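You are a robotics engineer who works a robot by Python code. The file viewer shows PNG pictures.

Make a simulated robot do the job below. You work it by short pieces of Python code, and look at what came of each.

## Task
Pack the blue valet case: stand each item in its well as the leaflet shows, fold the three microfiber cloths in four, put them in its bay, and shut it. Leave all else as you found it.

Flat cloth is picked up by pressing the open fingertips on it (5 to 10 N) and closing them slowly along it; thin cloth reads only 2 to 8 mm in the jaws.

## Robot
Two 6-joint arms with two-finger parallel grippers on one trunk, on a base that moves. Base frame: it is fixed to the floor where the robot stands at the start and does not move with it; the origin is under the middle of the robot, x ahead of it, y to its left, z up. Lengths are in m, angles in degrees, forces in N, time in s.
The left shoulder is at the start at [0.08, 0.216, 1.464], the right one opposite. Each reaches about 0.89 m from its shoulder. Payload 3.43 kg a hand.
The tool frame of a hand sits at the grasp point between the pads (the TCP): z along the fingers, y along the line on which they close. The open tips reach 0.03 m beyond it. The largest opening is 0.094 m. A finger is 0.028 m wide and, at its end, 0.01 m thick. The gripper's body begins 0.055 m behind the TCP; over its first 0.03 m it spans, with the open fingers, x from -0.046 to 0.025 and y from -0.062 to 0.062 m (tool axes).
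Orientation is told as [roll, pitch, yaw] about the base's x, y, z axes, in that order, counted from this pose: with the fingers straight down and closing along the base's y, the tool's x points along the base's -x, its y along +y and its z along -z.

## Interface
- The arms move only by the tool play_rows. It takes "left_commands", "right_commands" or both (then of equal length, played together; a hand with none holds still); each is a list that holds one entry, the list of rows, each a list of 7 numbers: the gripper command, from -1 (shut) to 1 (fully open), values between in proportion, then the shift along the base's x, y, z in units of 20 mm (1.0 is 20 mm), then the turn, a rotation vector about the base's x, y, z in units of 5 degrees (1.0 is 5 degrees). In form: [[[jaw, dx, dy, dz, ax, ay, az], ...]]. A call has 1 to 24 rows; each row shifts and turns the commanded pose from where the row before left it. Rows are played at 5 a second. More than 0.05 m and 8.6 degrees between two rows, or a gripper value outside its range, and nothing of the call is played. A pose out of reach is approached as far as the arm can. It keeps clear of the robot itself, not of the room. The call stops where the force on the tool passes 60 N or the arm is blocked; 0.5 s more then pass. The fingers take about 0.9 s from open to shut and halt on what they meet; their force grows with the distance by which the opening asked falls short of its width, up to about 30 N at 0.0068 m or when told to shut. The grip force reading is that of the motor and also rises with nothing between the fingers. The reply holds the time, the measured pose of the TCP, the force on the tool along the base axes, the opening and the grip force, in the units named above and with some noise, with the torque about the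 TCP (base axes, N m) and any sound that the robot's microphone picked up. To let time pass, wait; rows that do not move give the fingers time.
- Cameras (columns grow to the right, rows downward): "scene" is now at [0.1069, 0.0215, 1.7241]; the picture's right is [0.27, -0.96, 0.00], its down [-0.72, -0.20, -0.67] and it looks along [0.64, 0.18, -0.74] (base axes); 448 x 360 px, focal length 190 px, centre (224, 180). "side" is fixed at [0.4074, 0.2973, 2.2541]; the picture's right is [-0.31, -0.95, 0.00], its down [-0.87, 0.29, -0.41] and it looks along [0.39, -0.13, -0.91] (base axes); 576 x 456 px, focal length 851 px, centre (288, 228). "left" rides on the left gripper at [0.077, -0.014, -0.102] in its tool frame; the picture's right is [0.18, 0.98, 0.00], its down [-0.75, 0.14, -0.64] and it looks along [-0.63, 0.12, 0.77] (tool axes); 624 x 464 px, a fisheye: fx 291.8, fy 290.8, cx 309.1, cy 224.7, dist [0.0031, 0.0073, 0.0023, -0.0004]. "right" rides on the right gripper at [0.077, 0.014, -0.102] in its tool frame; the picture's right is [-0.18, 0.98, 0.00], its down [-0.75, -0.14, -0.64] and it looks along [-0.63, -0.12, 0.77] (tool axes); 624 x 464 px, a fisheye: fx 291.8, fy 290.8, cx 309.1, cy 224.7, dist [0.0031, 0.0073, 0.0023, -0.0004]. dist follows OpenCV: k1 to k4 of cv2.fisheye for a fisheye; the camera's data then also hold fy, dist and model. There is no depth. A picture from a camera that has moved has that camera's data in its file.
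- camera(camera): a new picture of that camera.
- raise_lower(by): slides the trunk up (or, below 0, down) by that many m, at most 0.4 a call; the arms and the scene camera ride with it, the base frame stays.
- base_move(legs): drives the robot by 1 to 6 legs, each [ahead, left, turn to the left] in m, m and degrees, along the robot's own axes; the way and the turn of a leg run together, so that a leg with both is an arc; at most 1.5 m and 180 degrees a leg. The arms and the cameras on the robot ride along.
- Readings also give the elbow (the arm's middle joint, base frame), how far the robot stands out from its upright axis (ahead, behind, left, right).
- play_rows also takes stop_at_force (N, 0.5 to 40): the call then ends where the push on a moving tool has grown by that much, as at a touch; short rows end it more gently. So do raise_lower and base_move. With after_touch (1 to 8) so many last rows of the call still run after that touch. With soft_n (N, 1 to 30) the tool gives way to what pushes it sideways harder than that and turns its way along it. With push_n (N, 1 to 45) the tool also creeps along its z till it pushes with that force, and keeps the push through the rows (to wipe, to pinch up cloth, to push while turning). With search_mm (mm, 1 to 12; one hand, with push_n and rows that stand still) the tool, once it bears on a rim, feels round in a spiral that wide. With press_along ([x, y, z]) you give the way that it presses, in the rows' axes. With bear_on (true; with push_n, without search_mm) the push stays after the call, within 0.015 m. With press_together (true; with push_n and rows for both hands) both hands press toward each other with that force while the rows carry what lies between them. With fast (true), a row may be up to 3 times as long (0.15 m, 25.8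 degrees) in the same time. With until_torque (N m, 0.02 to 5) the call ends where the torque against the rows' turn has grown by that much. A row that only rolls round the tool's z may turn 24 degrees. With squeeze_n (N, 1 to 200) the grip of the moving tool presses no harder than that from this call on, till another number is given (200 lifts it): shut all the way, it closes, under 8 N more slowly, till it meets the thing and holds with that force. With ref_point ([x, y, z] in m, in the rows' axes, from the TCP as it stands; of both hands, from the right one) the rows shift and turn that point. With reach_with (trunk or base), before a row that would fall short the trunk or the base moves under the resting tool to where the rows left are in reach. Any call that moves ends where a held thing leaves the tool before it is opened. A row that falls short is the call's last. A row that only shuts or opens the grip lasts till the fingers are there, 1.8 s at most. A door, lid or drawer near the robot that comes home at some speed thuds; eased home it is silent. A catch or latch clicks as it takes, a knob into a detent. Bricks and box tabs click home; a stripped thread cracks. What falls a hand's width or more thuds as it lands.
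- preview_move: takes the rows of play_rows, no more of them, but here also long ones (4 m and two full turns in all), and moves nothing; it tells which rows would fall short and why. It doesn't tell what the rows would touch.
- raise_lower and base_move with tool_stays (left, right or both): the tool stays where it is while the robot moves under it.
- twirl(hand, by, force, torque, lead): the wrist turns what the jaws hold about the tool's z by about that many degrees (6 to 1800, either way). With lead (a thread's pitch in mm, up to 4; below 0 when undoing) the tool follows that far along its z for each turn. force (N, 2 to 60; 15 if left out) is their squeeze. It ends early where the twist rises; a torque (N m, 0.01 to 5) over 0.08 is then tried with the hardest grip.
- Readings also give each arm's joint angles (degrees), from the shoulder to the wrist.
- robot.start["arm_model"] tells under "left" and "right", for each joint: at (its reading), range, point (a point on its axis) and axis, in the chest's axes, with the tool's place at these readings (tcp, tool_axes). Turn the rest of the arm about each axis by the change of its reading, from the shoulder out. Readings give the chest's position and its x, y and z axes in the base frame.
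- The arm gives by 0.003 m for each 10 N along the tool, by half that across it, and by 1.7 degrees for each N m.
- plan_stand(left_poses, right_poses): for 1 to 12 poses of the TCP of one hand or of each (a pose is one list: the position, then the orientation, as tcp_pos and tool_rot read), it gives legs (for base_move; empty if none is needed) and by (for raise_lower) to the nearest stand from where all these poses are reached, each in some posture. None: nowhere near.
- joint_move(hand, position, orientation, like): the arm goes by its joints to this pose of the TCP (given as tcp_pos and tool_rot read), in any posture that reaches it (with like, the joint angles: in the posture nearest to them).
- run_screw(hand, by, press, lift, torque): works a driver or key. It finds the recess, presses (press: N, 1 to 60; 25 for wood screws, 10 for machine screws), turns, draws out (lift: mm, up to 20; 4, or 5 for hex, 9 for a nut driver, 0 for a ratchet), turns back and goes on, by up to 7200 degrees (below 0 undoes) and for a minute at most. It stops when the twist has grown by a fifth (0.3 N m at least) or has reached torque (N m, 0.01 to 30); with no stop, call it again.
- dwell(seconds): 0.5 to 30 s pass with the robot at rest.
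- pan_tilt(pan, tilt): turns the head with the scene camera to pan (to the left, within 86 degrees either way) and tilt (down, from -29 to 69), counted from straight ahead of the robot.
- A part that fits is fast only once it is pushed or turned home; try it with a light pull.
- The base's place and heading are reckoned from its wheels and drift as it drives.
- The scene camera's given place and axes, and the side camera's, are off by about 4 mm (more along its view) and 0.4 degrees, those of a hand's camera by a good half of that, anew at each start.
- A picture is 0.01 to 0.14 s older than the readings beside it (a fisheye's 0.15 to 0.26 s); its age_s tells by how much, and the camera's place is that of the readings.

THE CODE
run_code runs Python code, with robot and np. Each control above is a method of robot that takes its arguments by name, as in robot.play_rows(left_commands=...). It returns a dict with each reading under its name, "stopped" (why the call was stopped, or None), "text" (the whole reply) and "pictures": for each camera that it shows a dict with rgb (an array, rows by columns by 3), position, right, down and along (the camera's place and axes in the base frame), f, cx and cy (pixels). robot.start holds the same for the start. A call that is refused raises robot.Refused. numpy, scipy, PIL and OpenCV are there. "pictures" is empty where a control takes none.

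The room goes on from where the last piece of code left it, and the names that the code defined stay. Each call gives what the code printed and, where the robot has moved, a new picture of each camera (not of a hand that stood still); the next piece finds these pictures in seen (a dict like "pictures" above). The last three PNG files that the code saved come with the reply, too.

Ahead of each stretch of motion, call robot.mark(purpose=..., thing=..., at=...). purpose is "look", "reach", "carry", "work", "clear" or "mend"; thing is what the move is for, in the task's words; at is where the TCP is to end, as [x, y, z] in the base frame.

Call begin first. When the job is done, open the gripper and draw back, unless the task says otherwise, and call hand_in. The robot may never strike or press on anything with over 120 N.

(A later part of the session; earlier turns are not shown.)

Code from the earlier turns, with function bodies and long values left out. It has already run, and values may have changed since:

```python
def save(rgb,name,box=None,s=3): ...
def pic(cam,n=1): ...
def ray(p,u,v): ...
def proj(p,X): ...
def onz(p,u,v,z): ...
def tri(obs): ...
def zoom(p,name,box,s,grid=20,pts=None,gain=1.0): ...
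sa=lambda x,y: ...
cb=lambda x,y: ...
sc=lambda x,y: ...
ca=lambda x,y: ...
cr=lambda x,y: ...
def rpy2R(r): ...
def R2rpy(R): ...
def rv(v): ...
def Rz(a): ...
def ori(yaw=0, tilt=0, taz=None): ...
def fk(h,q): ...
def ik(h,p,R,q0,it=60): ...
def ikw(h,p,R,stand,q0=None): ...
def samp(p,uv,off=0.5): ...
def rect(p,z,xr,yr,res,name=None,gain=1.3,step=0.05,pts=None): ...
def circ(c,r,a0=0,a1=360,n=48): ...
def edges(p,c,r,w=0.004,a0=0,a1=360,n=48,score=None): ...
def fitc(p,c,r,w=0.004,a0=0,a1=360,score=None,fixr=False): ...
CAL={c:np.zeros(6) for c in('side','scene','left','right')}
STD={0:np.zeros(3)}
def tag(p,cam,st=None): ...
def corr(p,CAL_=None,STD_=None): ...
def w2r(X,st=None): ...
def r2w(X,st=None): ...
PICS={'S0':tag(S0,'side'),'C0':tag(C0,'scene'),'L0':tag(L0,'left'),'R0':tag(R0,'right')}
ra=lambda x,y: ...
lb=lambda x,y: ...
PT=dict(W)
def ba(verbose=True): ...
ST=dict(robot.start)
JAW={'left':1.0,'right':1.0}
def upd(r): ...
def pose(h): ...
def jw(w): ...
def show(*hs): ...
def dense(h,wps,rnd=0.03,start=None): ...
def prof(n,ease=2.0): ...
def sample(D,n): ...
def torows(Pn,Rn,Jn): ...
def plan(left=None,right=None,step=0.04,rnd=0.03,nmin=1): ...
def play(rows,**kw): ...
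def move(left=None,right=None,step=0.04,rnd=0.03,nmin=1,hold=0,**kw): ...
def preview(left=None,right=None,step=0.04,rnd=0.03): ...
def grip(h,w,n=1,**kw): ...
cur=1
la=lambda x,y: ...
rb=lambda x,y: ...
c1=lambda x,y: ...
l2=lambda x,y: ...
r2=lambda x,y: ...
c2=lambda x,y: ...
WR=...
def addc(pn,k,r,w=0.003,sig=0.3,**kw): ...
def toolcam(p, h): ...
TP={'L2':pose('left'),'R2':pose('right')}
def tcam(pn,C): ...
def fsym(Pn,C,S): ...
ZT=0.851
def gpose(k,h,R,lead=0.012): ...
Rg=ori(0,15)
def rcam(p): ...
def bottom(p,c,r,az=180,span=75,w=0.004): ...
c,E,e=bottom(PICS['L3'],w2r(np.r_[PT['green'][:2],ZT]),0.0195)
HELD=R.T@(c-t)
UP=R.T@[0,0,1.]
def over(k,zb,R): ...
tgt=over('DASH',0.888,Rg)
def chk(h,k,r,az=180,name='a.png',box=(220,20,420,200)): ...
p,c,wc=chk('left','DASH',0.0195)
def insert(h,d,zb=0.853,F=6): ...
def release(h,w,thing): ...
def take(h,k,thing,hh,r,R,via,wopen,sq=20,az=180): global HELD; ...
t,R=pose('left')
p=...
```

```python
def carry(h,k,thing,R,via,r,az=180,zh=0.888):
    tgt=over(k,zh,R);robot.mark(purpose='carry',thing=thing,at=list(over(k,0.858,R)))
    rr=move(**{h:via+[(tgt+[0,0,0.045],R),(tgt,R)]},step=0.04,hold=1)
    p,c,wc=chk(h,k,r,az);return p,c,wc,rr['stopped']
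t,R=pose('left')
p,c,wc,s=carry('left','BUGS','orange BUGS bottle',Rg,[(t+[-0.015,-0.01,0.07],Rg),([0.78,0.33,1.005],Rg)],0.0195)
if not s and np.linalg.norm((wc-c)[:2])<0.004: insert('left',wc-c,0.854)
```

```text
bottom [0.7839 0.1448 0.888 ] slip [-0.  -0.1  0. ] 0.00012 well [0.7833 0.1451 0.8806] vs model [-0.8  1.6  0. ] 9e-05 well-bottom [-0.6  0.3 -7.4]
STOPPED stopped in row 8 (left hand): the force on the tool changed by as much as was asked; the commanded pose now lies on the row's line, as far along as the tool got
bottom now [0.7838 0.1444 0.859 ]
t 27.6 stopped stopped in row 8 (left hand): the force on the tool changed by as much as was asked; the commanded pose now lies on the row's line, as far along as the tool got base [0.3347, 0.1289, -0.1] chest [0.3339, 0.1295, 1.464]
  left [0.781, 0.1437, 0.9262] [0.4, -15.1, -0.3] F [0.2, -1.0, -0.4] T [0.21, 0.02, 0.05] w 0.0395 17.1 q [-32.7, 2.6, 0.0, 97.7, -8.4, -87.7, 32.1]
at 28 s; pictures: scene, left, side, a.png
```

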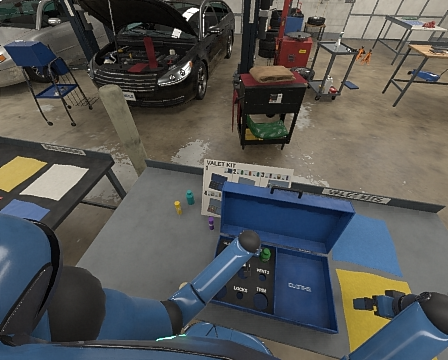

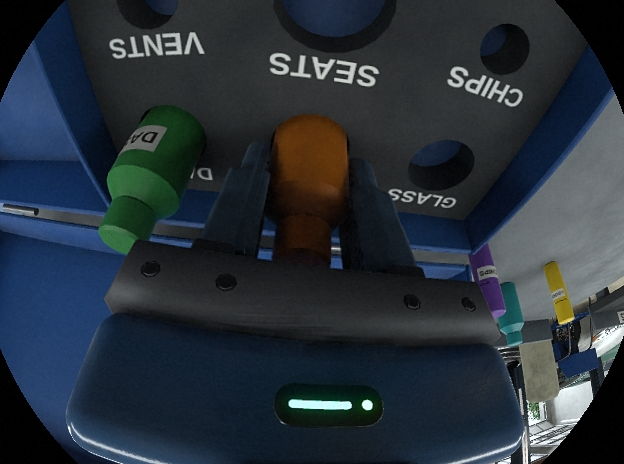

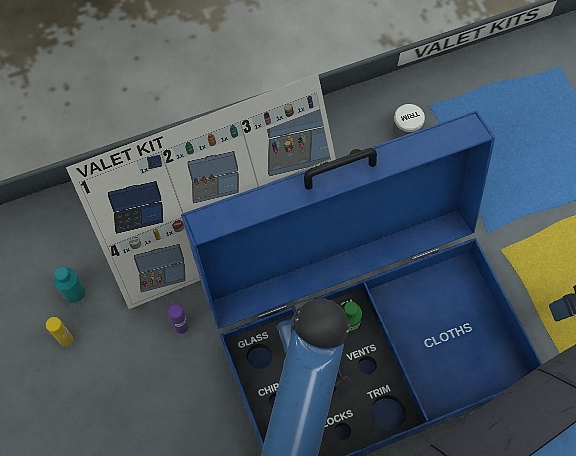

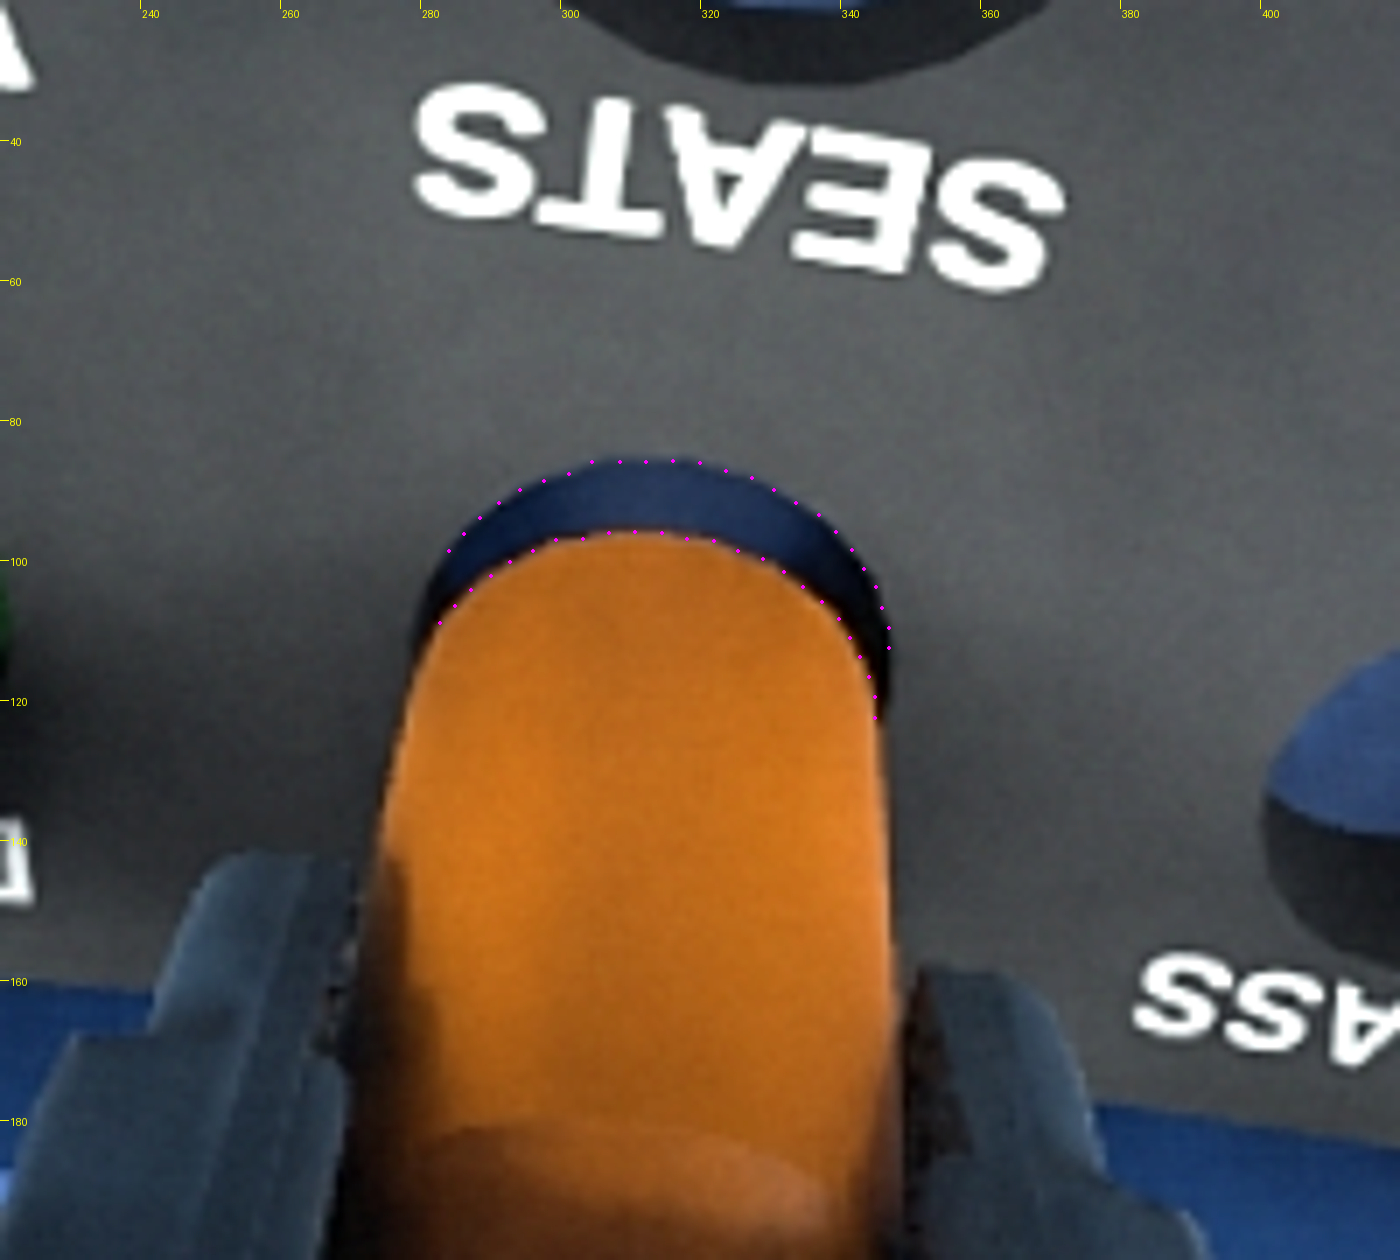

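```python
release('left',0.052,'orange BUGS bottle');t,R=pose('left')
Rt=ori(15,20)
p=take('left','teal','teal GLASS bottle',0.067,0.0195,Rt,[(t+[-0.015,0,0.09],Rg),([0.775,0.33,1.025],Rg,jw(0.06)),([0.92,0.48,1.02],Rt)],0.06,az=195)
```

```text
t 32.3 stopped None base [0.3346, 0.1289, -0.1] chest [0.3339, 0.1297, 1.4641]
  left [0.9951, 0.494, 0.9187] [-0.1, -19.7, 15.3] F [1.9, -1.9, 1.3] T [0.18, 0.5, 0.01] w 0.0605 0.0 q [14.5, 30.5, 0.0, 55.5, -0.3, -66.3, 1.0]
t 33.8 stopped None base [0.3347, 0.1289, -0.1] chest [0.3336, 0.1298, 1.4641]
  left [0.9948, 0.4936, 0.9182] [0.0, -19.7, 15.2] F [1.4, -1.2, -0.5] T [0.21, 0.23, 0.12] w 0.0385 18.0 q [14.5, 30.5, 0.0, 55.4, -0.3, -66.3, 1.1]
foot [0.9992 0.4948 0.851 ] model [0.9991 0.4944 0.9436] 0.00013 HELD [ 0.0183 -0.      0.0648]
at 34 s; pictures: scene, left, side
```

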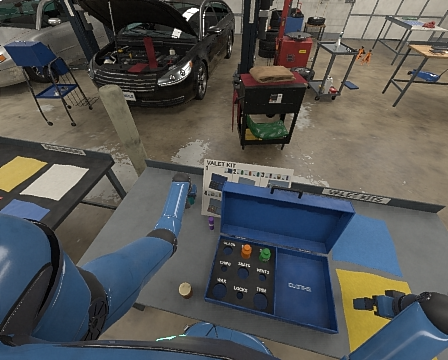

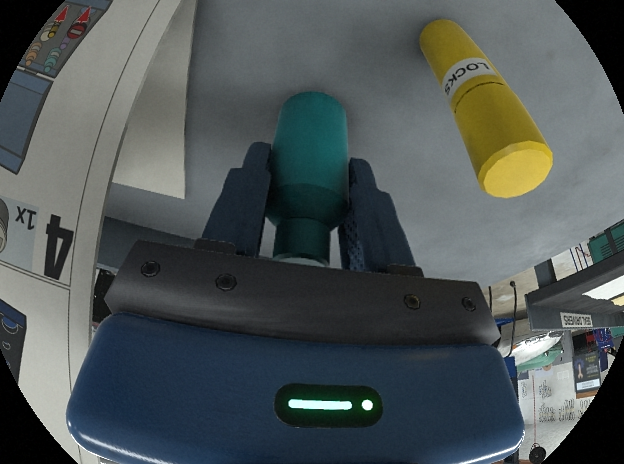

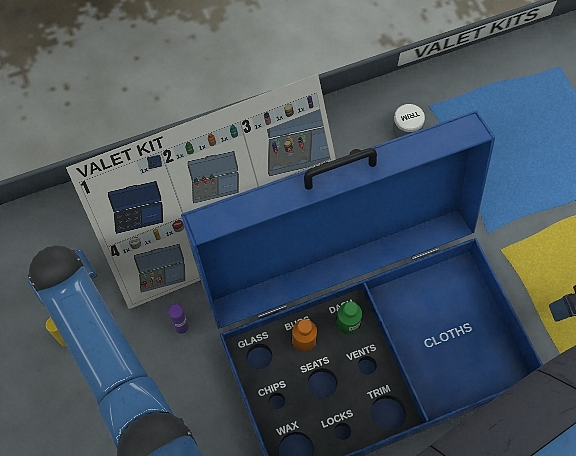

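```python
t,R=pose('left');Rp=ori(0,20)
p,c,wc,s=carry('left','GLASS','teal GLASS bottle',Rp,[(t+[-0.015,-0.003,0.115],Rt),([0.84,0.44,1.035],Rt),([0.775,0.32,1.015],Rp)],0.0195)
if not s and np.linalg.norm((wc-c)[:2])<0.004: insert('left',wc-c,0.854)
```

```text
bottom [0.7786 0.2237 0.8873] slip [-0.3  0.1  0. ] 0.00012 well [0.7785 0.2241 0.8805] vs model [-0.9  0.9  0. ] 0.0001 well-bottom [-0.1  0.4 -6.8]
STOPPED stopped in row 8 (left hand): the force on the tool changed by as much as was asked; the commanded pose now lies on the row's line, as far along as the tool got
bottom now [0.7797 0.2235 0.8592]
t 39.8 stopped stopped in row 8 (left hand): the force on the tool changed by as much as was asked; the commanded pose now lies on the row's line, as far along as the tool got base [0.3347, 0.1289, -0.1] chest [0.3336, 0.1297, 1.4641]
  left [0.7747, 0.2238, 0.9264] [-0.3, -20.0, 0.2] F [-1.3, -0.8, 0.8] T [0.26, 0.25, 0.09] w 0.0385 17.3 q [-22.3, -6.6, 0.0, 106.7, -7.4, -81.6, 22.6]
at 40 s; pictures: scene, left, side, a.png
```

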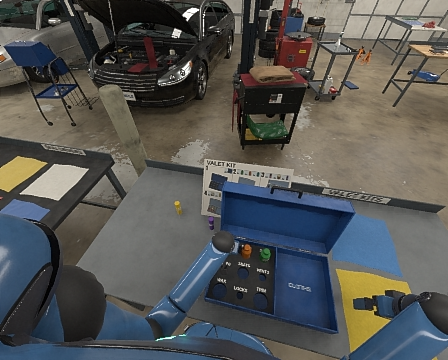

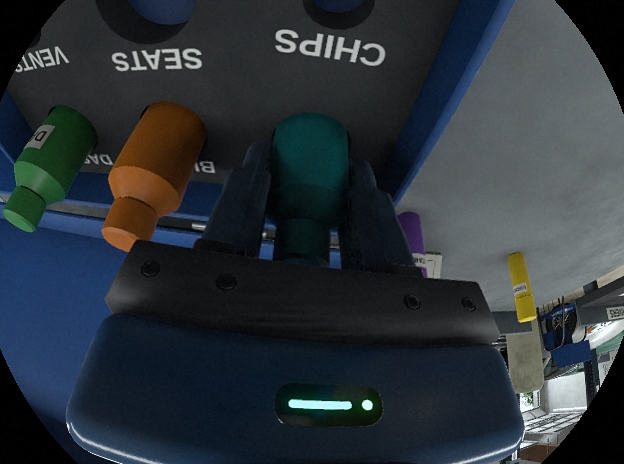

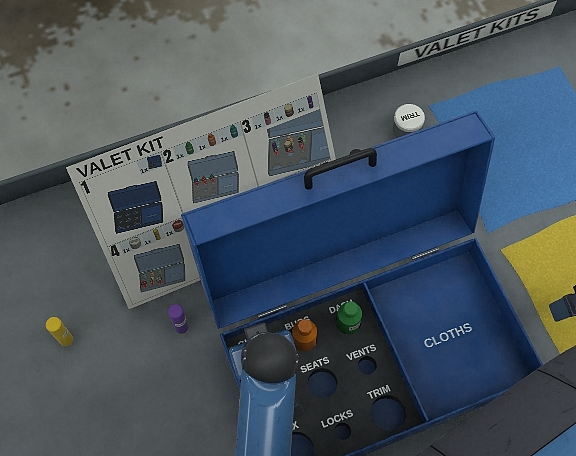

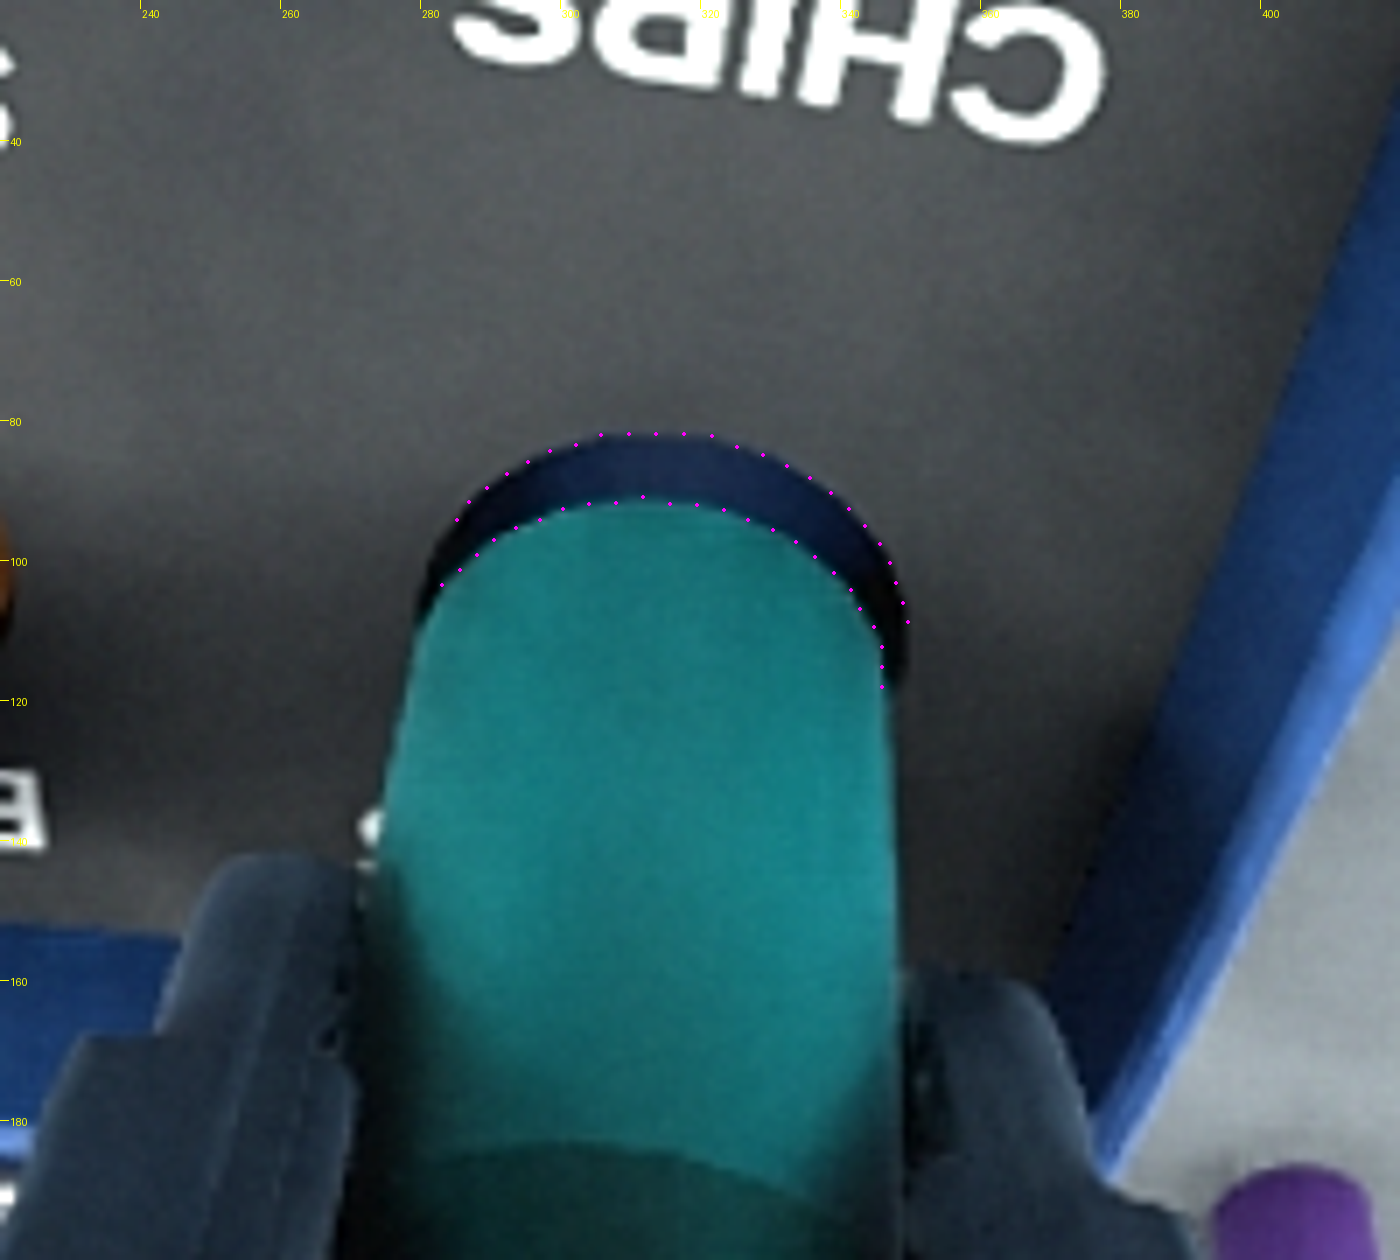

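```python
TL=tcam('L2',CAL)
for u,v in((68,420),(523,425),(110,318),(495,350),(105,300),(500,340)):
    d=ray(TL,u,v);print((u,v),[(TL['position']+d*(x-TL['position'][0])/d[0]).round(3) for x in(0.025,0.035)])
def boxpts(lo,hi,d=0.008):
    g=[np.linspace(a,b,max(2,int(np.ceil((b-a)/d))+1)) for a,b in zip(lo,hi)];X=np.stack(np.meshgrid(*g,indexing='ij'),-1).reshape(-1,3)
    return X[(np.isclose(X,lo)|np.isclose(X,hi)).any(1)]
from functools import lru_cache
@lru_cache(None)
def gpts(h,w):
    s=-1 if h=='left' else 1;o={}
    f=np.r_[boxpts([-.014,w/2,.012],[.014,w/2+.010,.03],.005),boxpts([-.016,w/2,-.055],[.016,w/2+.018,.012])]
    o['fing']=np.r_[f,f*[1,-1,1]]
    o['body']=np.r_[boxpts([-.046,-.062,-.085],[.025,.062,-.055]),boxpts([-.046,-.066,-.135],[.035,.066,-.085])]
    o['cam']=boxpts([.04,s*.014-.022,-.135],[.10,s*.014+.022,-.09])
    a=np.linspace(0,2*np.pi,20);o['wrist']=np.array([[.042*np.cos(x),.042*np.sin(x),z] for x in a for z in np.arange(-.25,-.13,.01)])
    return o
cu=np.array([np.cos(np.radians(3.1)),np.sin(np.radians(3.1)),0]);cv_=np.array([-cu[1],cu[0],0]);ez=np.array([0,0,1.])
CB=(PT['caseBL']+PT['caseBR'])/2;CB[2]=0
def cf(a,b,z):return CB+a*cu+b*cv_+z*ez
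def tocf(X):X=np.asarray(X)-CB;return np.array([X@cu,X@cv_,X[2]])
for k in('caseBL','caseBR','caseFR','caseFLbot','lidTL','lidTR','lidTLb','lidTRb','hL','hR','hLt','hRt','GLASS','TRIM','WAX'):print(k,tocf(PT[k]))
Sc=corr(PICS['S0']);print('lid low',tocf(onz(Sc,*sa(186,866),0.91)),tocf(onz(Sc,*sa(1156,503),0.91)),'hinge',tocf(onz(Sc,*sa(388,802),0.905)),'div',tocf(onz(Sc,*sa(737,697),0.907)),tocf(onz(Sc,*sa(978,1218),0.907)))
def mkbox(o,A,lo,hi):return(np.array(o),np.array(A).T,np.array(lo),np.array(hi))
al=np.radians(98.5);ld=-np.cos(al)*cu+np.sin(al)*ez;ln=np.sin(al)*cu+np.cos(al)*ez
lu=PT['leafTL']-PT['leafBL'];LL=np.linalg.norm(lu);lu/=LL;lr=PT['leafTR']-PT['leafTL'];LW=np.linalg.norm(lr);lr-=lu*(lr@lu);lr/=np.linalg.norm(lr)
CA=[cu,cv_,ez]
ENV={'table':mkbox(CB,CA,[-.335,-.9,.82],[.42,.85,ZT]),
'wallL':mkbox(CB,CA,[-.258,.229,ZT],[0,.235,.907]),'wallR':mkbox(CB,CA,[-.258,-.235,ZT],[0,-.229,.907]),'wallF':mkbox(CB,CA,[-.258,-.235,ZT],[-.252,.235,.907]),'wallB':mkbox(CB,CA,[-.006,-.235,ZT],[0,.235,.907]),
'div':mkbox(CB,CA,[-.258,-.027,ZT],[0,-.021,.907]),'foam':mkbox(CB,CA,[-.258,-.021,ZT],[0,.235,.880]),
'lid':mkbox(cf(.011,0,.91),[ld,cv_,ln],[0,-.235,0],[.26,.235,.06]),'handle':mkbox(cf(.011,0,.91),[ld,cv_,ln],[.26,-.058,.028],[.298,.058,.045]),
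'leaf':mkbox(PT['leafBL'],[lu,lr,np.cross(lu,lr)],[0,0,-.003],[LL,LW,.003]),'leafstand':mkbox(PT['leafBL'],[np.cross(-lr,ez),lr,ez],[.13,.01,0],[.2,LW-.01,.15]),
'rail':mkbox(CB,CA,[.405,-.9,ZT],[.42,.85,.90])}
def sdb(X,b):
    o,A,lo,hi=b;Y=(X-o)@A;d=np.maximum(lo-Y,Y-hi);return np.linalg.norm(np.maximum(d,0),axis=1)+np.minimum(d.max(1),0)
def cyl(c,r,z1):return mkbox([c[0],c[1],0],np.eye(3),[-r*.9,-r*.9,ZT],[r*.9,r*.9,z1])
for k in('GLASS','BUGS','DASH'):ENV['i'+k]=cyl(PT[k],.02,.952)
def clear(h,p,R,w,stand=None,q0=None,skip=(),n=3):
    G={k:v@R.T+p for k,v in gpts(h,round(w,3)).items()};rad={k:0 for k in G};q=None;e=0
    if stand is not None:
        q,e,pts=ikw(h,p,R,stand,q0);s=np.linspace(0,1,20)[:,None]
        G['upper']=pts[1]+(pts[3]-pts[1])*s;rad['upper']=.06;G['fore']=pts[3]+(pts[5]-pts[3])*s;rad['fore']=.048
    D=sorted((round(float(sdb(X,b).min()-rad[k]),3),k,m) for k,X in G.items() for m,b in ENV.items() if m not in skip)
    return D[:n],q,e
def stand():
    c=r2w(ST['chest position']);return(c[0],c[1],ST['robot x, y, heading'][2]+np.degrees(STD[cur][2]),c[2])
for yaw,tilt,taz in((0,15,0),(-30,20,-30),(-45,20,-45),(-45,25,-45),(-60,20,-60),(-60,25,-60),(-45,30,-45)):
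    R=ori(yaw,tilt,taz);g=gpose('purple',0.072,R);D,q,e=clear('left',g,R,0.045,stand(),ST['left_joint angles']);print(yaw,tilt,D,q.round(0),round(e,4))
```

```text
(68, 420) [array([ 0.025, -0.043, -0.1  ]), array([ 0.035, -0.037, -0.1  ])]
(523, 425) [array([ 0.025,  0.043, -0.098]), array([ 0.035,  0.032, -0.099])]
(110, 318) [array([ 0.025, -0.043, -0.078]), array([ 0.035, -0.037, -0.083])]
(495, 350) [array([ 0.025,  0.042, -0.078]), array([ 0.035,  0.031, -0.083])]
(105, 300) [array([ 0.025, -0.046, -0.075]), array([ 0.035, -0.039, -0.08 ])]
(500, 340) [array([ 0.025,  0.045, -0.076]), array([ 0.035,  0.033, -0.081])]
caseBL [-0.      0.2335  0.9072]
caseBR [ 0.     -0.2335  0.9073]
caseFR [-0.2572 -0.2338  0.9073]
caseFLbot [-0.2582  0.2339  0.852 ]
lidTL [0.0509 0.2305 1.1662]
lidTR [ 0.053  -0.2333  1.1643]
lidTLb [0.1081 0.2341 1.1578]
lidTRb [ 0.108  -0.2337  1.1563]
hL [0.0786 0.0512 1.1659]
hR [ 0.0775 -0.0482  1.1684]
hLt [0.0819 0.0512 1.1928]
hRt [ 0.0824 -0.0471  1.1967]
GLASS [-0.0517  0.1848  0.8805]
TRIM [-0.2157  0.025   0.8805]
WAX [-0.216   0.1848  0.8805]
lid low [0.0094 0.2321 0.91  ] [ 0.0097 -0.2354  0.91  ] hinge [0.0061 0.1398 0.905 ] div [-0.0056 -0.0215  0.907 ] [-0.2529 -0.0226  0.907 ]
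0 15 [(-0.012, 'body', 'lid'), (0.013, 'fing', 'lid'), (0.019, 'wrist', 'lid')] [ -2.   8.   0.  90.  -0. -83.   2.] 0.0
-30 20 [(-0.008, 'body', 'lid'), (0.012, 'fing', 'lid'), (0.033, 'fing', 'wallB')] [  4.   7.   0.  91.  11. -81. -34.] 0.0
-45 20 [(0.003, 'body', 'lid'), (0.016, 'fing', 'lid'), (0.035, 'fing', 'wallB')] [  6.   9.   0.  88.  15. -84. -50.] 0.0
-45 25 [(0.009, 'body', 'lid'), (0.017, 'fing', 'lid'), (0.035, 'fing', 'wallB')] [  8.   7.   0.  89.  20. -81. -53.] 0.0
-60 20 [(0.016, 'body', 'lid'), (0.023, 'fing', 'lid'), (0.033, 'fing', 'wallB')] [  7.  12.   0.  85.  18. -88. -66.] 0.0
-60 25 [(0.022, 'fing', 'lid'), (0.023, 'body', 'lid'), (0.034, 'fing', 'wallB')] [  9.  11.   0.  85.  23. -86. -69.] 0.0
-45 30 [(0.016, 'body', 'lid'), (0.017, 'fing', 'lid'), (0.035, 'fing', 'wallB')] [ 10.   6.   0.  90.  25. -78. -56.] 0.0
at 40 s; pictures: none, as the robot has not moved
```

```python
@lru_cache(None)
def gpts(h,w):
    s=-1 if h=='left' else 1;o={}
    f=np.r_[boxpts([-.014,w/2,.012],[.014,w/2+.010,.03],.005),boxpts([-.016,w/2,-.075],[.016,w/2+.018,.012])]
    o['fing']=np.r_[f,f*[1,-1,1]]
    o['body']=np.r_[boxpts([-.046,-.05,-.085],[.025,.05,-.055]),boxpts([-.046,-.048,-.135],[.035,.048,-.085])]
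    o['cam']=boxpts([.04,s*.014-.022,-.135],[.10,s*.014+.022,-.09])
    a=np.linspace(0,2*np.pi,20);o['wrist']=np.array([[.042*np.cos(x),.042*np.sin(x),z] for x in a for z in np.arange(-.25,-.13,.01)])
    return o
def checkpath(h,wps,start=None,st=None,skip=(),rnd=0.03,q0=None,every=True):
    D=dense(h,wps,rnd,start);n=max(int(D[0][-1]/0.02),3);Pn,Rn,Jn=sample(D,n);st=st or stand();q=ST[h+'_joint angles'] if q0 is None else q0;out=[]
    for i in range(n+1):
        d,q,e=clear(h,r2w(Pn[i]),rv([0,0,STD[cur][2]])@Rn[i].as_matrix(),(Jn[i]+1)*.047,st,q,skip,1);out.append((d[0],i,Pn[i].round(3),q.round(0),round(e,4)))
    print('n',n,'max ik err',max(o[4] for o in out),'end q',out[-1][3],'max|q6|',max(abs(o[3][5]) for o in out),'max dq',np.abs(np.diff([o[3] for o in out],axis=0)).max())
    seen_=set()
    for o in sorted(out,key=lambda o:o[0][0]):
        if o[0][1:] not in seen_ and len(seen_)<4:seen_.add(o[0][1:]);print('  ',o)
    return q
t,R=pose('left');Rq=ori(-45,20);g=gpose('purple',0.068,Rq)
via=[(t+[-0.02,0,0.09],Rp),([0.78,0.36,1.02],ori(-30,20),jw(0.046))]
checkpath('left',via+[(g-Rq[:,2]*0.075,Rq,jw(0.046)),(g,Rq)],start=(t,R,jw(0.05)))
release('left',0.05,'teal GLASS bottle')
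p=take('left','purple','purple CHIPS tube',0.068,0.0115,Rq,via,0.046,az=135)
```

```text
n 20 max ik err 0.0001 end q [  6.   9.   0.  88.  15. -84. -51.] max|q6| 101.0 max dq 8.0
   ((0.002, 'fing', 'wallL'), 0, array([0.775, 0.224, 0.926]), array([-22.,  -7.,   0., 107.,  -7., -81.,  23.]), np.float64(0.0))
   ((0.006, 'fing', 'iGLASS'), 1, array([0.773, 0.224, 0.935]), array([-23.,  -7.,   0., 108.,  -7., -83.,  22.]), np.float64(0.0001))
   ((0.006, 'body', 'lid'), 20, array([0.874, 0.336, 0.919]), array([  6.,   9.,   0.,  88.,  15., -84., -51.]), np.float64(0.0001))
   ((0.04, 'fing', 'lid'), 15, array([0.841, 0.356, 0.996]), array([  9.,   5.,   0., 106.,  15., -98., -47.]), np.float64(0.0))
t 43.4 stopped None base [0.3346, 0.1289, -0.1] chest [0.3341, 0.1298, 1.4641]
  left [0.8742, 0.3366, 0.9187] [0.0, -20.3, -45.1] F [0.3, -1.4, -0.1] T [0.24, 0.2, 0.09] w 0.0475 0.1 q [6.1, 8.7, 0.0, 87.9, 15.8, -83.7, -51.0]
t 44.7 stopped None base [0.3347, 0.1289, -0.1] chest [0.3336, 0.1297, 1.4641]
  left [0.8739, 0.3363, 0.9195] [0.0, -20.3, -45.1] F [0.0, -0.6, 0.6] T [0.21, 0.18, 0.02] w 0.0283 17.2 q [6.1, 8.7, 0.0, 87.9, 15.8, -83.8, -50.9]
foot [0.8778 0.3336 0.851 ] model [0.8773 0.3335 0.94  ] 0.00011 HELD [0.0194 0.0009 0.0659]
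at 45 s; pictures: scene, left, side
```

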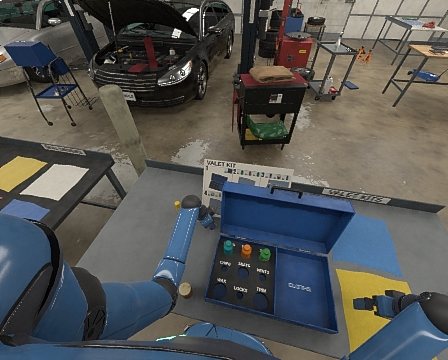

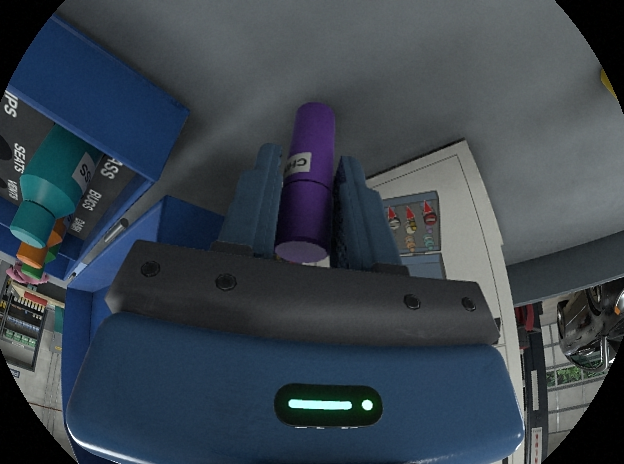

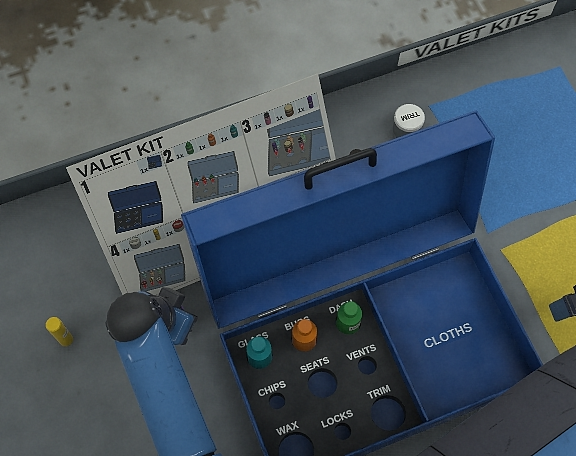

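```python
p=tag(pic('left',4),'left');q=rcam(p);t,R=pose('left');c=t+R@HELD
zoom(p,'a.png',(230,80,400,280),6.5,grid=10,gain=1.8,pts=np.r_[proj(q,circ(c,0.0115)),proj(q,circ(c+[0,0,0.089],0.012))])
print(onz(TL,282,143,0.03),onz(TL,341,156,0.03))
```

```text
[ 0.0149 -0.015   0.03  ] [0.0132 0.015  0.03  ]
at 45 s; pictures: a.png
```

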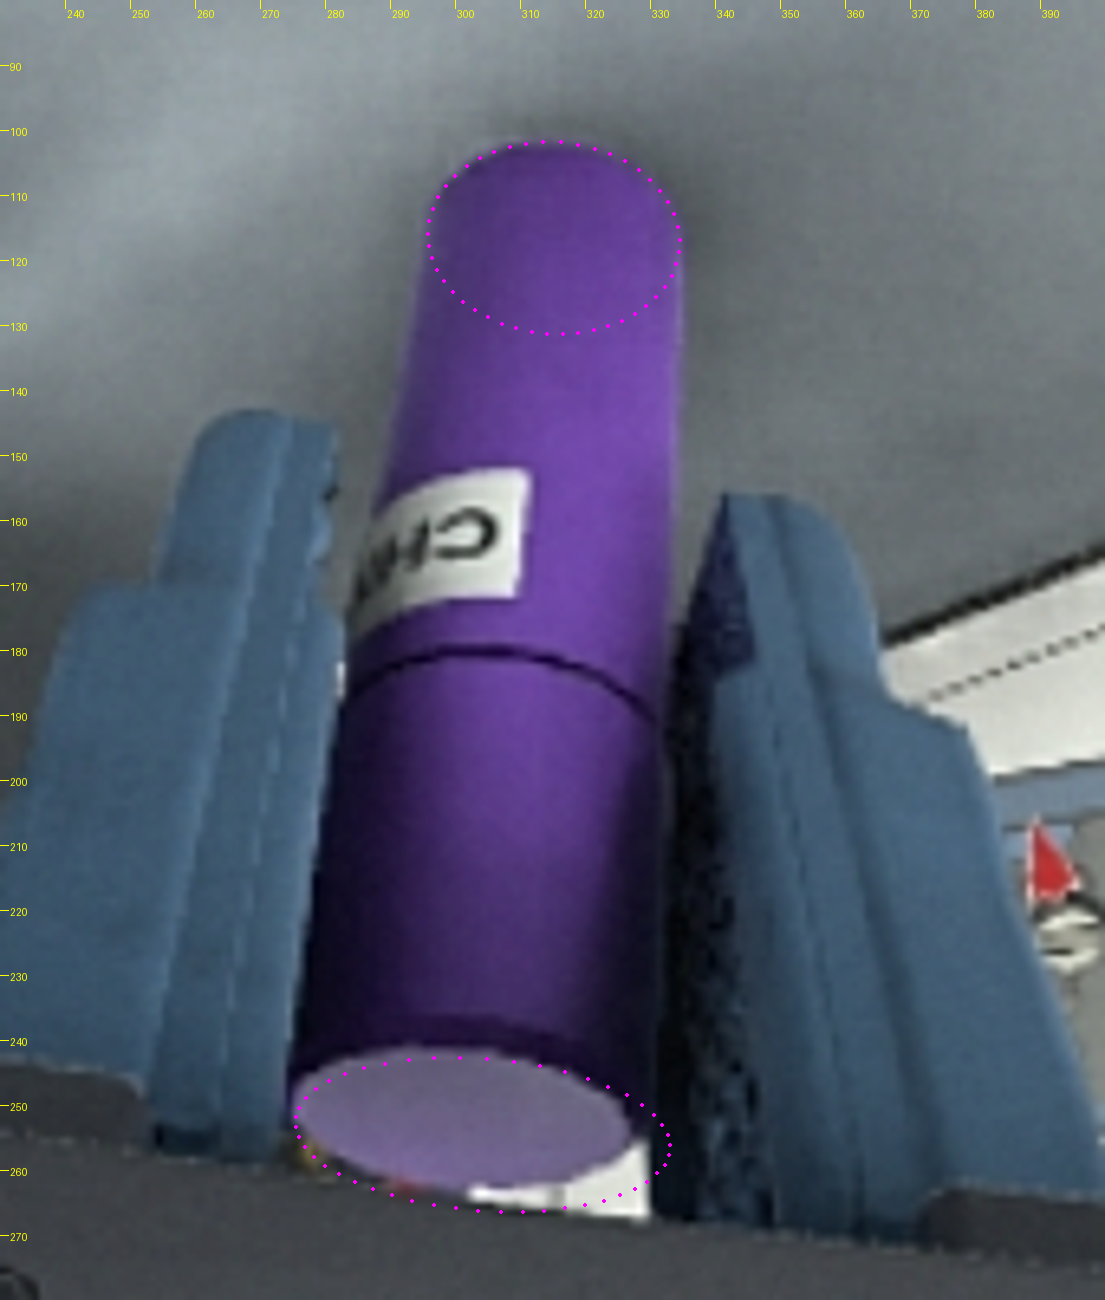

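```python
grip('left',0,n=2,squeeze_n=25);show('left')
p=tag(pic('left',3),'left');q=rcam(p);t,R=pose('left');c,E,e=bottom(p,t+R@HELD,0.0115,135);print(c)
zoom(p,'a.png',(230,80,400,280),6.5,grid=10,gain=1.8,pts=np.r_[proj(q,circ(c,0.0115)),proj(q,circ(c+[0,0,0.089],0.0115))])
```

```text
t 45.2 stopped None base [0.3346, 0.1289, -0.1] chest [0.3336, 0.1297, 1.4641]
  left [0.8739, 0.3363, 0.9195] [-0.1, -20.3, -45.1] F [0.1, -0.8, 0.7] T [0.22, 0.19, 0.02] w 0.028 22.9 q [6.1, 8.8, 0.0, 87.9, 15.8, -83.8, -50.9]
[0.8778 0.3336 0.851 ]
at 45 s; pictures: scene, side, a.png
```

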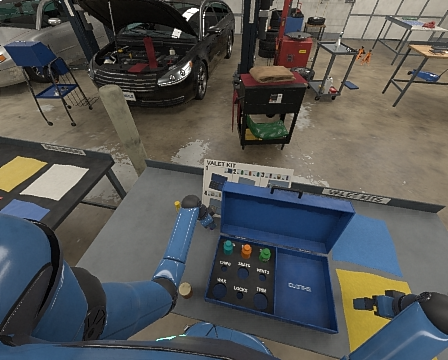

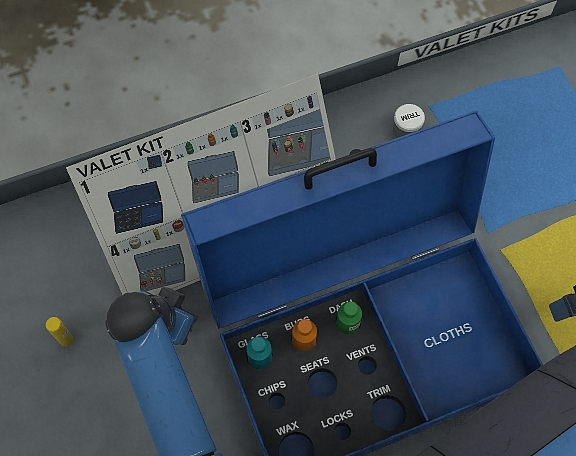

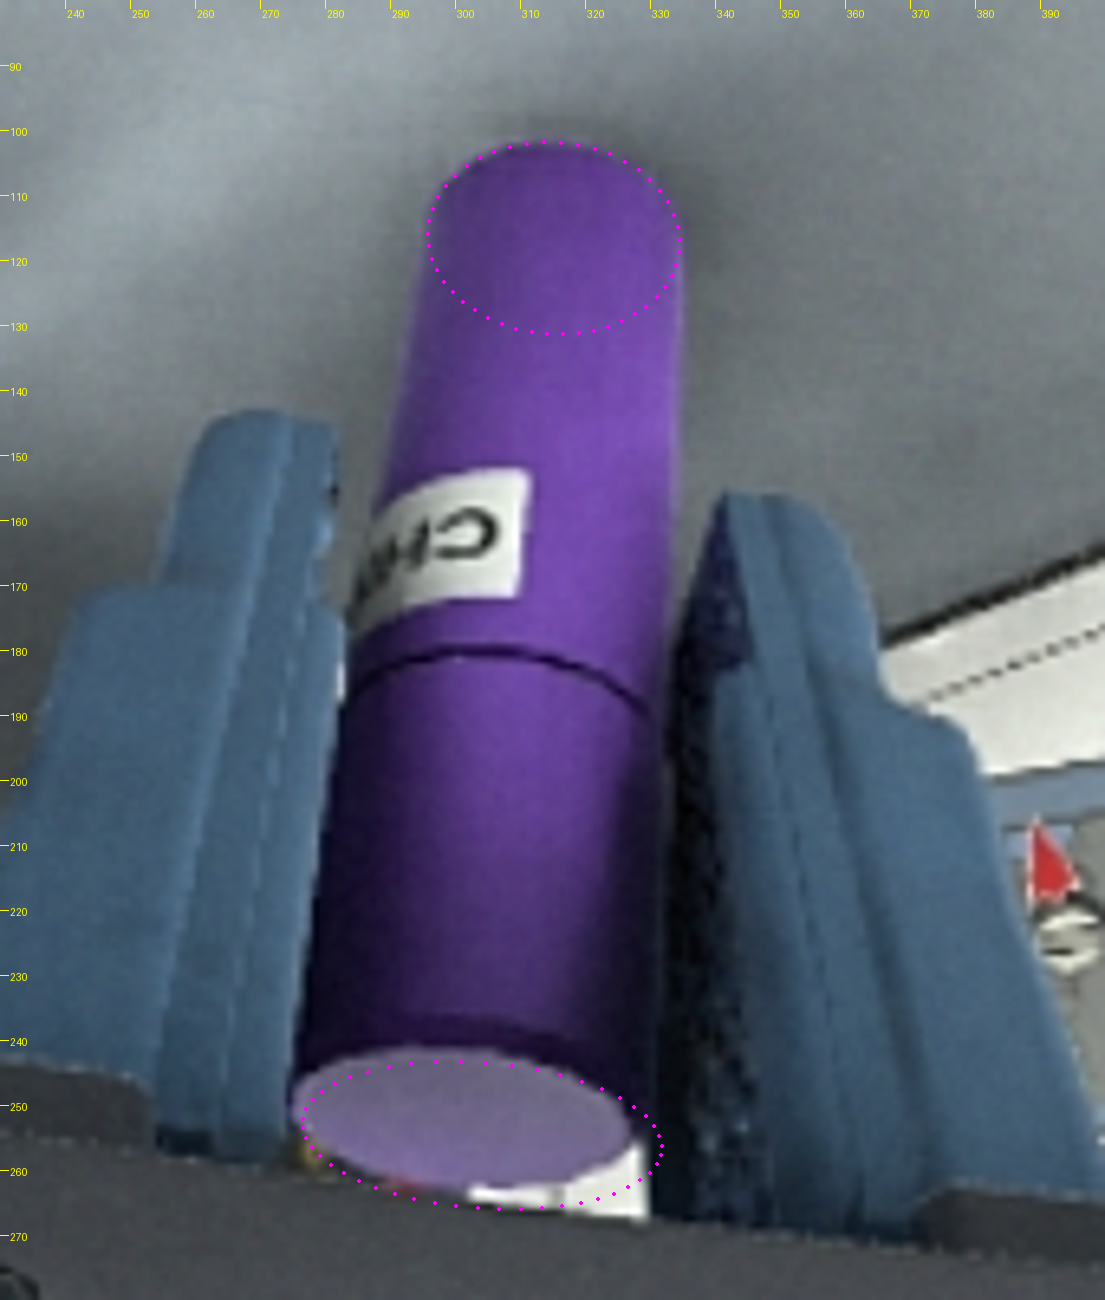

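```python
HELD=R.T@(c-t);Rq2=ori(-10,20.3)
via=[(t+[-0.025,0.02,0.075],Rq),([0.75,0.34,1.005],ori(-25,20.3))]
tg=over('CHIPS',0.888,Rq2);checkpath('left',via+[(tg+[0,0,.045],Rq2),(tg,Rq2),(tg-[0,0,.03],Rq2)],start=(t,R,jw(0.028)))
p,c,wc,s=carry('left','CHIPS','purple CHIPS tube',Rq2,via,0.0115,az=170);show('left')
```

```text
n 19 max ik err 0.0001 end q [-28. -18.   0. 117.  -6. -79.  19.] max|q6| 98.0 max dq 8.0
   ((0.006, 'body', 'lid'), 0, array([0.874, 0.336, 0.92 ]), array([  6.,   9.,   0.,  88.,  16., -84., -51.]), np.float64(0.0))
   ((0.011, 'fing', 'wallL'), 19, array([0.695, 0.219, 0.926]), array([-28., -18.,   0., 117.,  -6., -79.,  19.]), np.float64(0.0001))
   ((0.038, 'fing', 'iGLASS'), 12, array([0.722, 0.278, 1.003]), array([-11., -16.,   0., 129.,   2., -93.,  -6.]), np.float64(0.0))
   ((0.045, 'fing', 'lid'), 5, array([0.833, 0.354, 0.996]), array([  9.,   4.,   0., 108.,  15., -98., -46.]), np.float64(0.0))
bottom [0.699  0.2197 0.8876] slip [0.1 0.2 0. ] 0.00013 well [0.699  0.2197 0.8805] vs model [-0.6  0.8  0. ] 9e-05 well-bottom [ 0.1  0.1 -7.1]
t 47.9 stopped None base [0.3347, 0.1289, -0.1] chest [0.3335, 0.1299, 1.4641]
  left [0.6942, 0.2193, 0.9561] [0.0, -20.2, -9.8] F [1.6, -1.6, -0.9] T [0.25, 0.32, 0.08] w 0.028 23.5 q [-28.2, -18.2, 0.0, 122.1, -6.3, -84.7, 18.2]
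at 48 s; pictures: scene, left, side, a.png
```

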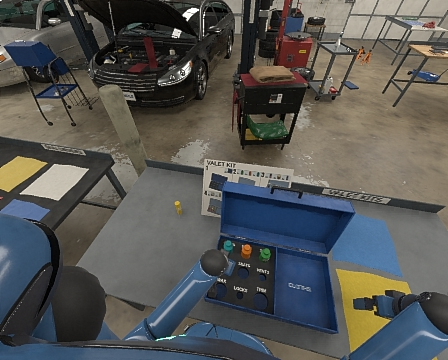

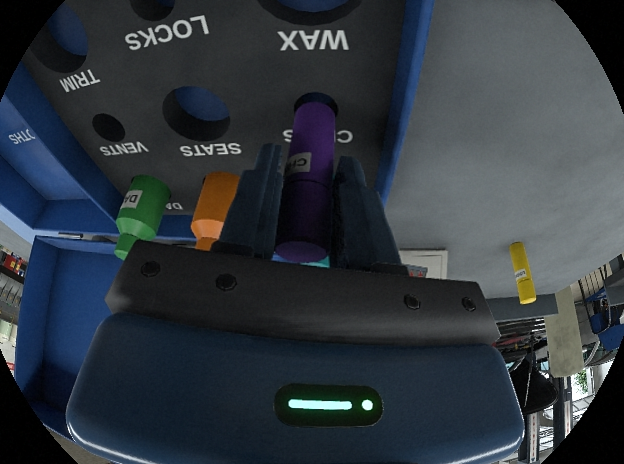

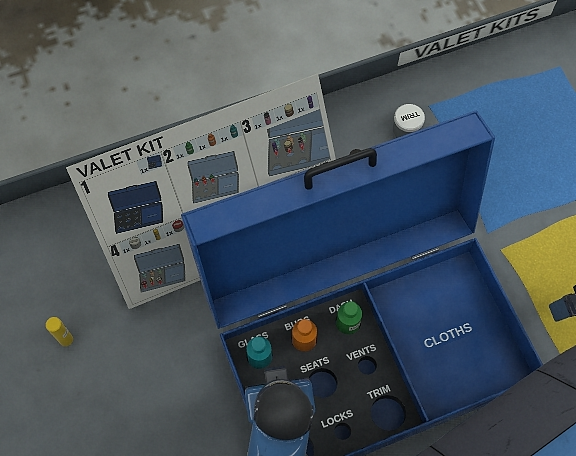

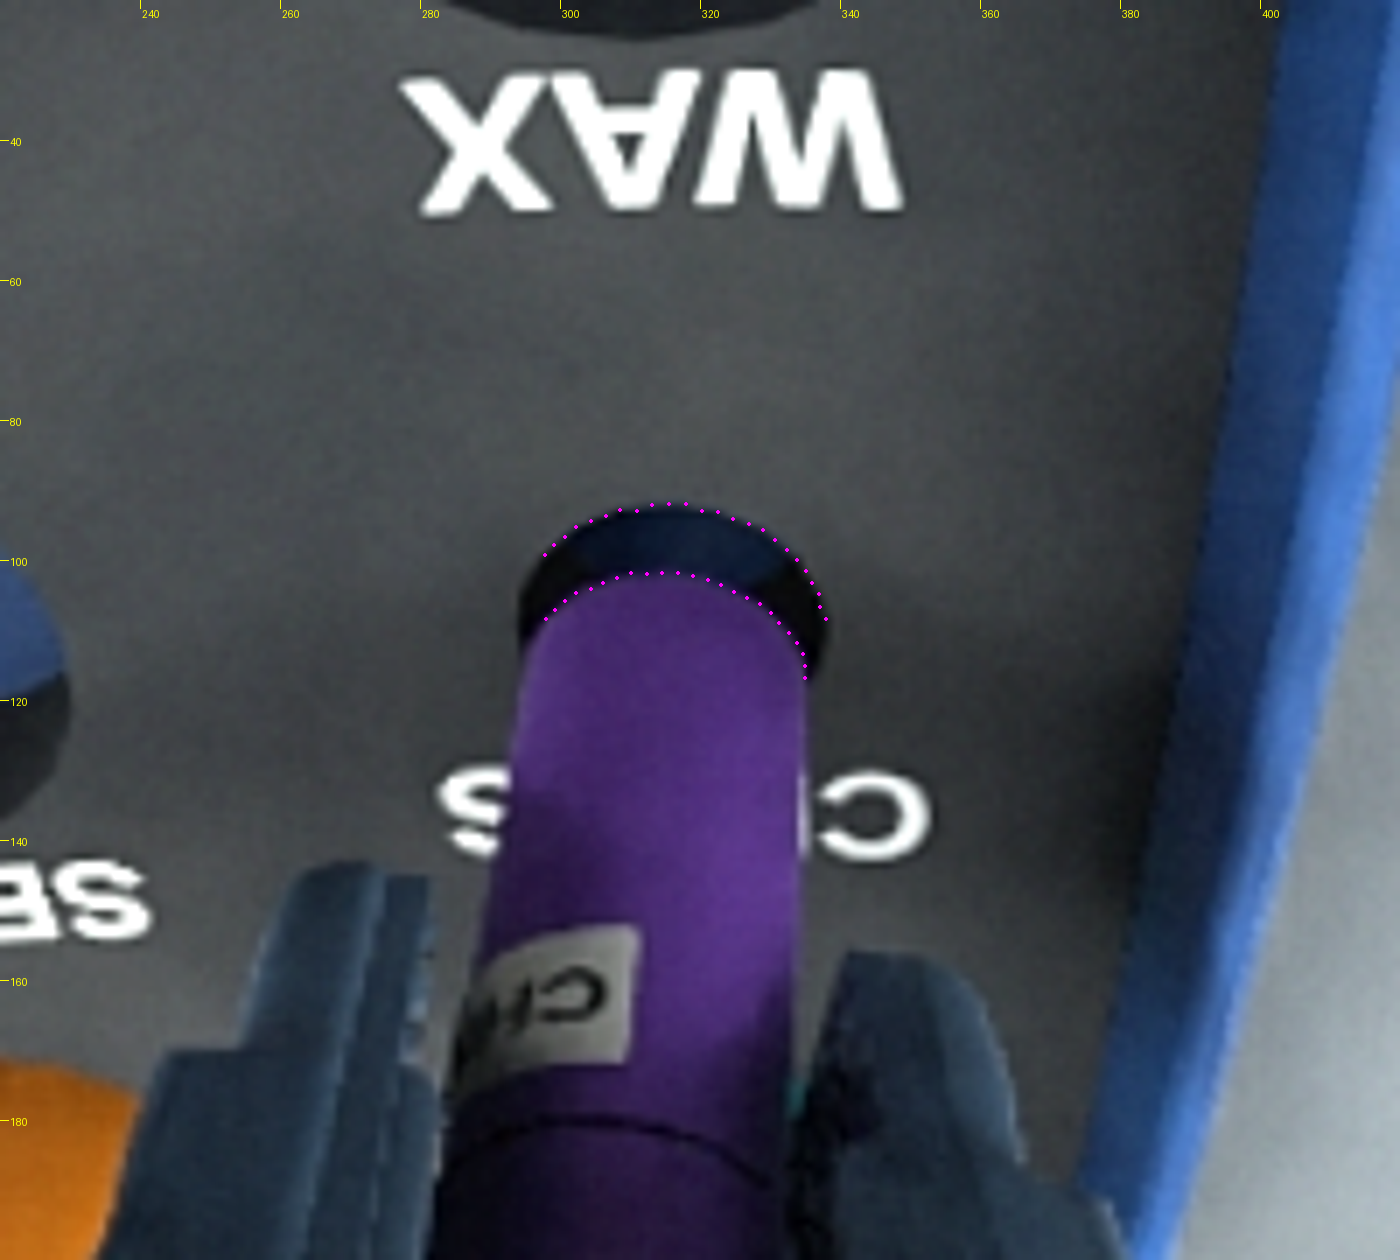

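```python
insert('left',wc-c,0.854)
ENV['iCHIPS']=cyl(PT['CHIPS'],.0125,.949)
t,R=pose('left');Rj=ori(0,8);g=gpose('jar',0.063,Rj)
via=[(t+[-0.02,0.003,0.08],Rq2),([0.61,0.31,1.005],Rj,jw(0.07))]
checkpath('left',via+[(g-Rj[:,2]*0.075,Rj,jw(0.07)),(g,Rj)],start=(t,R,jw(0.04)))
preview(via+[(g-Rj[:,2]*0.075,Rj,jw(0.07)),(g,Rj)])
```

```text
STOPPED stopped in row 8 (left hand): the force on the tool changed by as much as was asked; the commanded pose now lies on the row's line, as far along as the tool got
bottom now [0.6998 0.2196 0.8591]
t 50.2 stopped stopped in row 8 (left hand): the force on the tool changed by as much as was asked; the commanded pose now lies on the row's line, as far along as the tool got base [0.3347, 0.1289, -0.1] chest [0.3337, 0.1297, 1.4641]
  left [0.6952, 0.2194, 0.9276] [0.0, -20.1, -9.8] F [-0.1, -1.2, 0.6] T [0.33, 0.11, 0.32] w 0.028 23.8 q [-28.0, -18.5, 0.0, 117.2, -6.3, -79.6, 18.5]
n 16 max ik err 0.0001 end q [ -2. -36.   0. 127.  -0. -83.   2.] max|q6| 103.0 max dq 5.0
   ((0.006, 'fing', 'wallL'), 0, array([0.695, 0.219, 0.928]), array([-28., -18.,   0., 117.,  -6., -80.,  19.]), np.float64(0.0))
   ((0.007, 'fing', 'iCHIPS'), 1, array([0.693, 0.22 , 0.936]), array([-28., -19.,   0., 119.,  -6., -81.,  19.]), np.float64(0.0001))
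   ((0.031, 'fing', 'wallF'), 14, array([0.575, 0.34 , 0.938]), array([ -2., -37.,   0., 131.,  -0., -87.,   2.]), np.float64(0.0))
every row is in reach
at 50 s; pictures: scene, left, side
```

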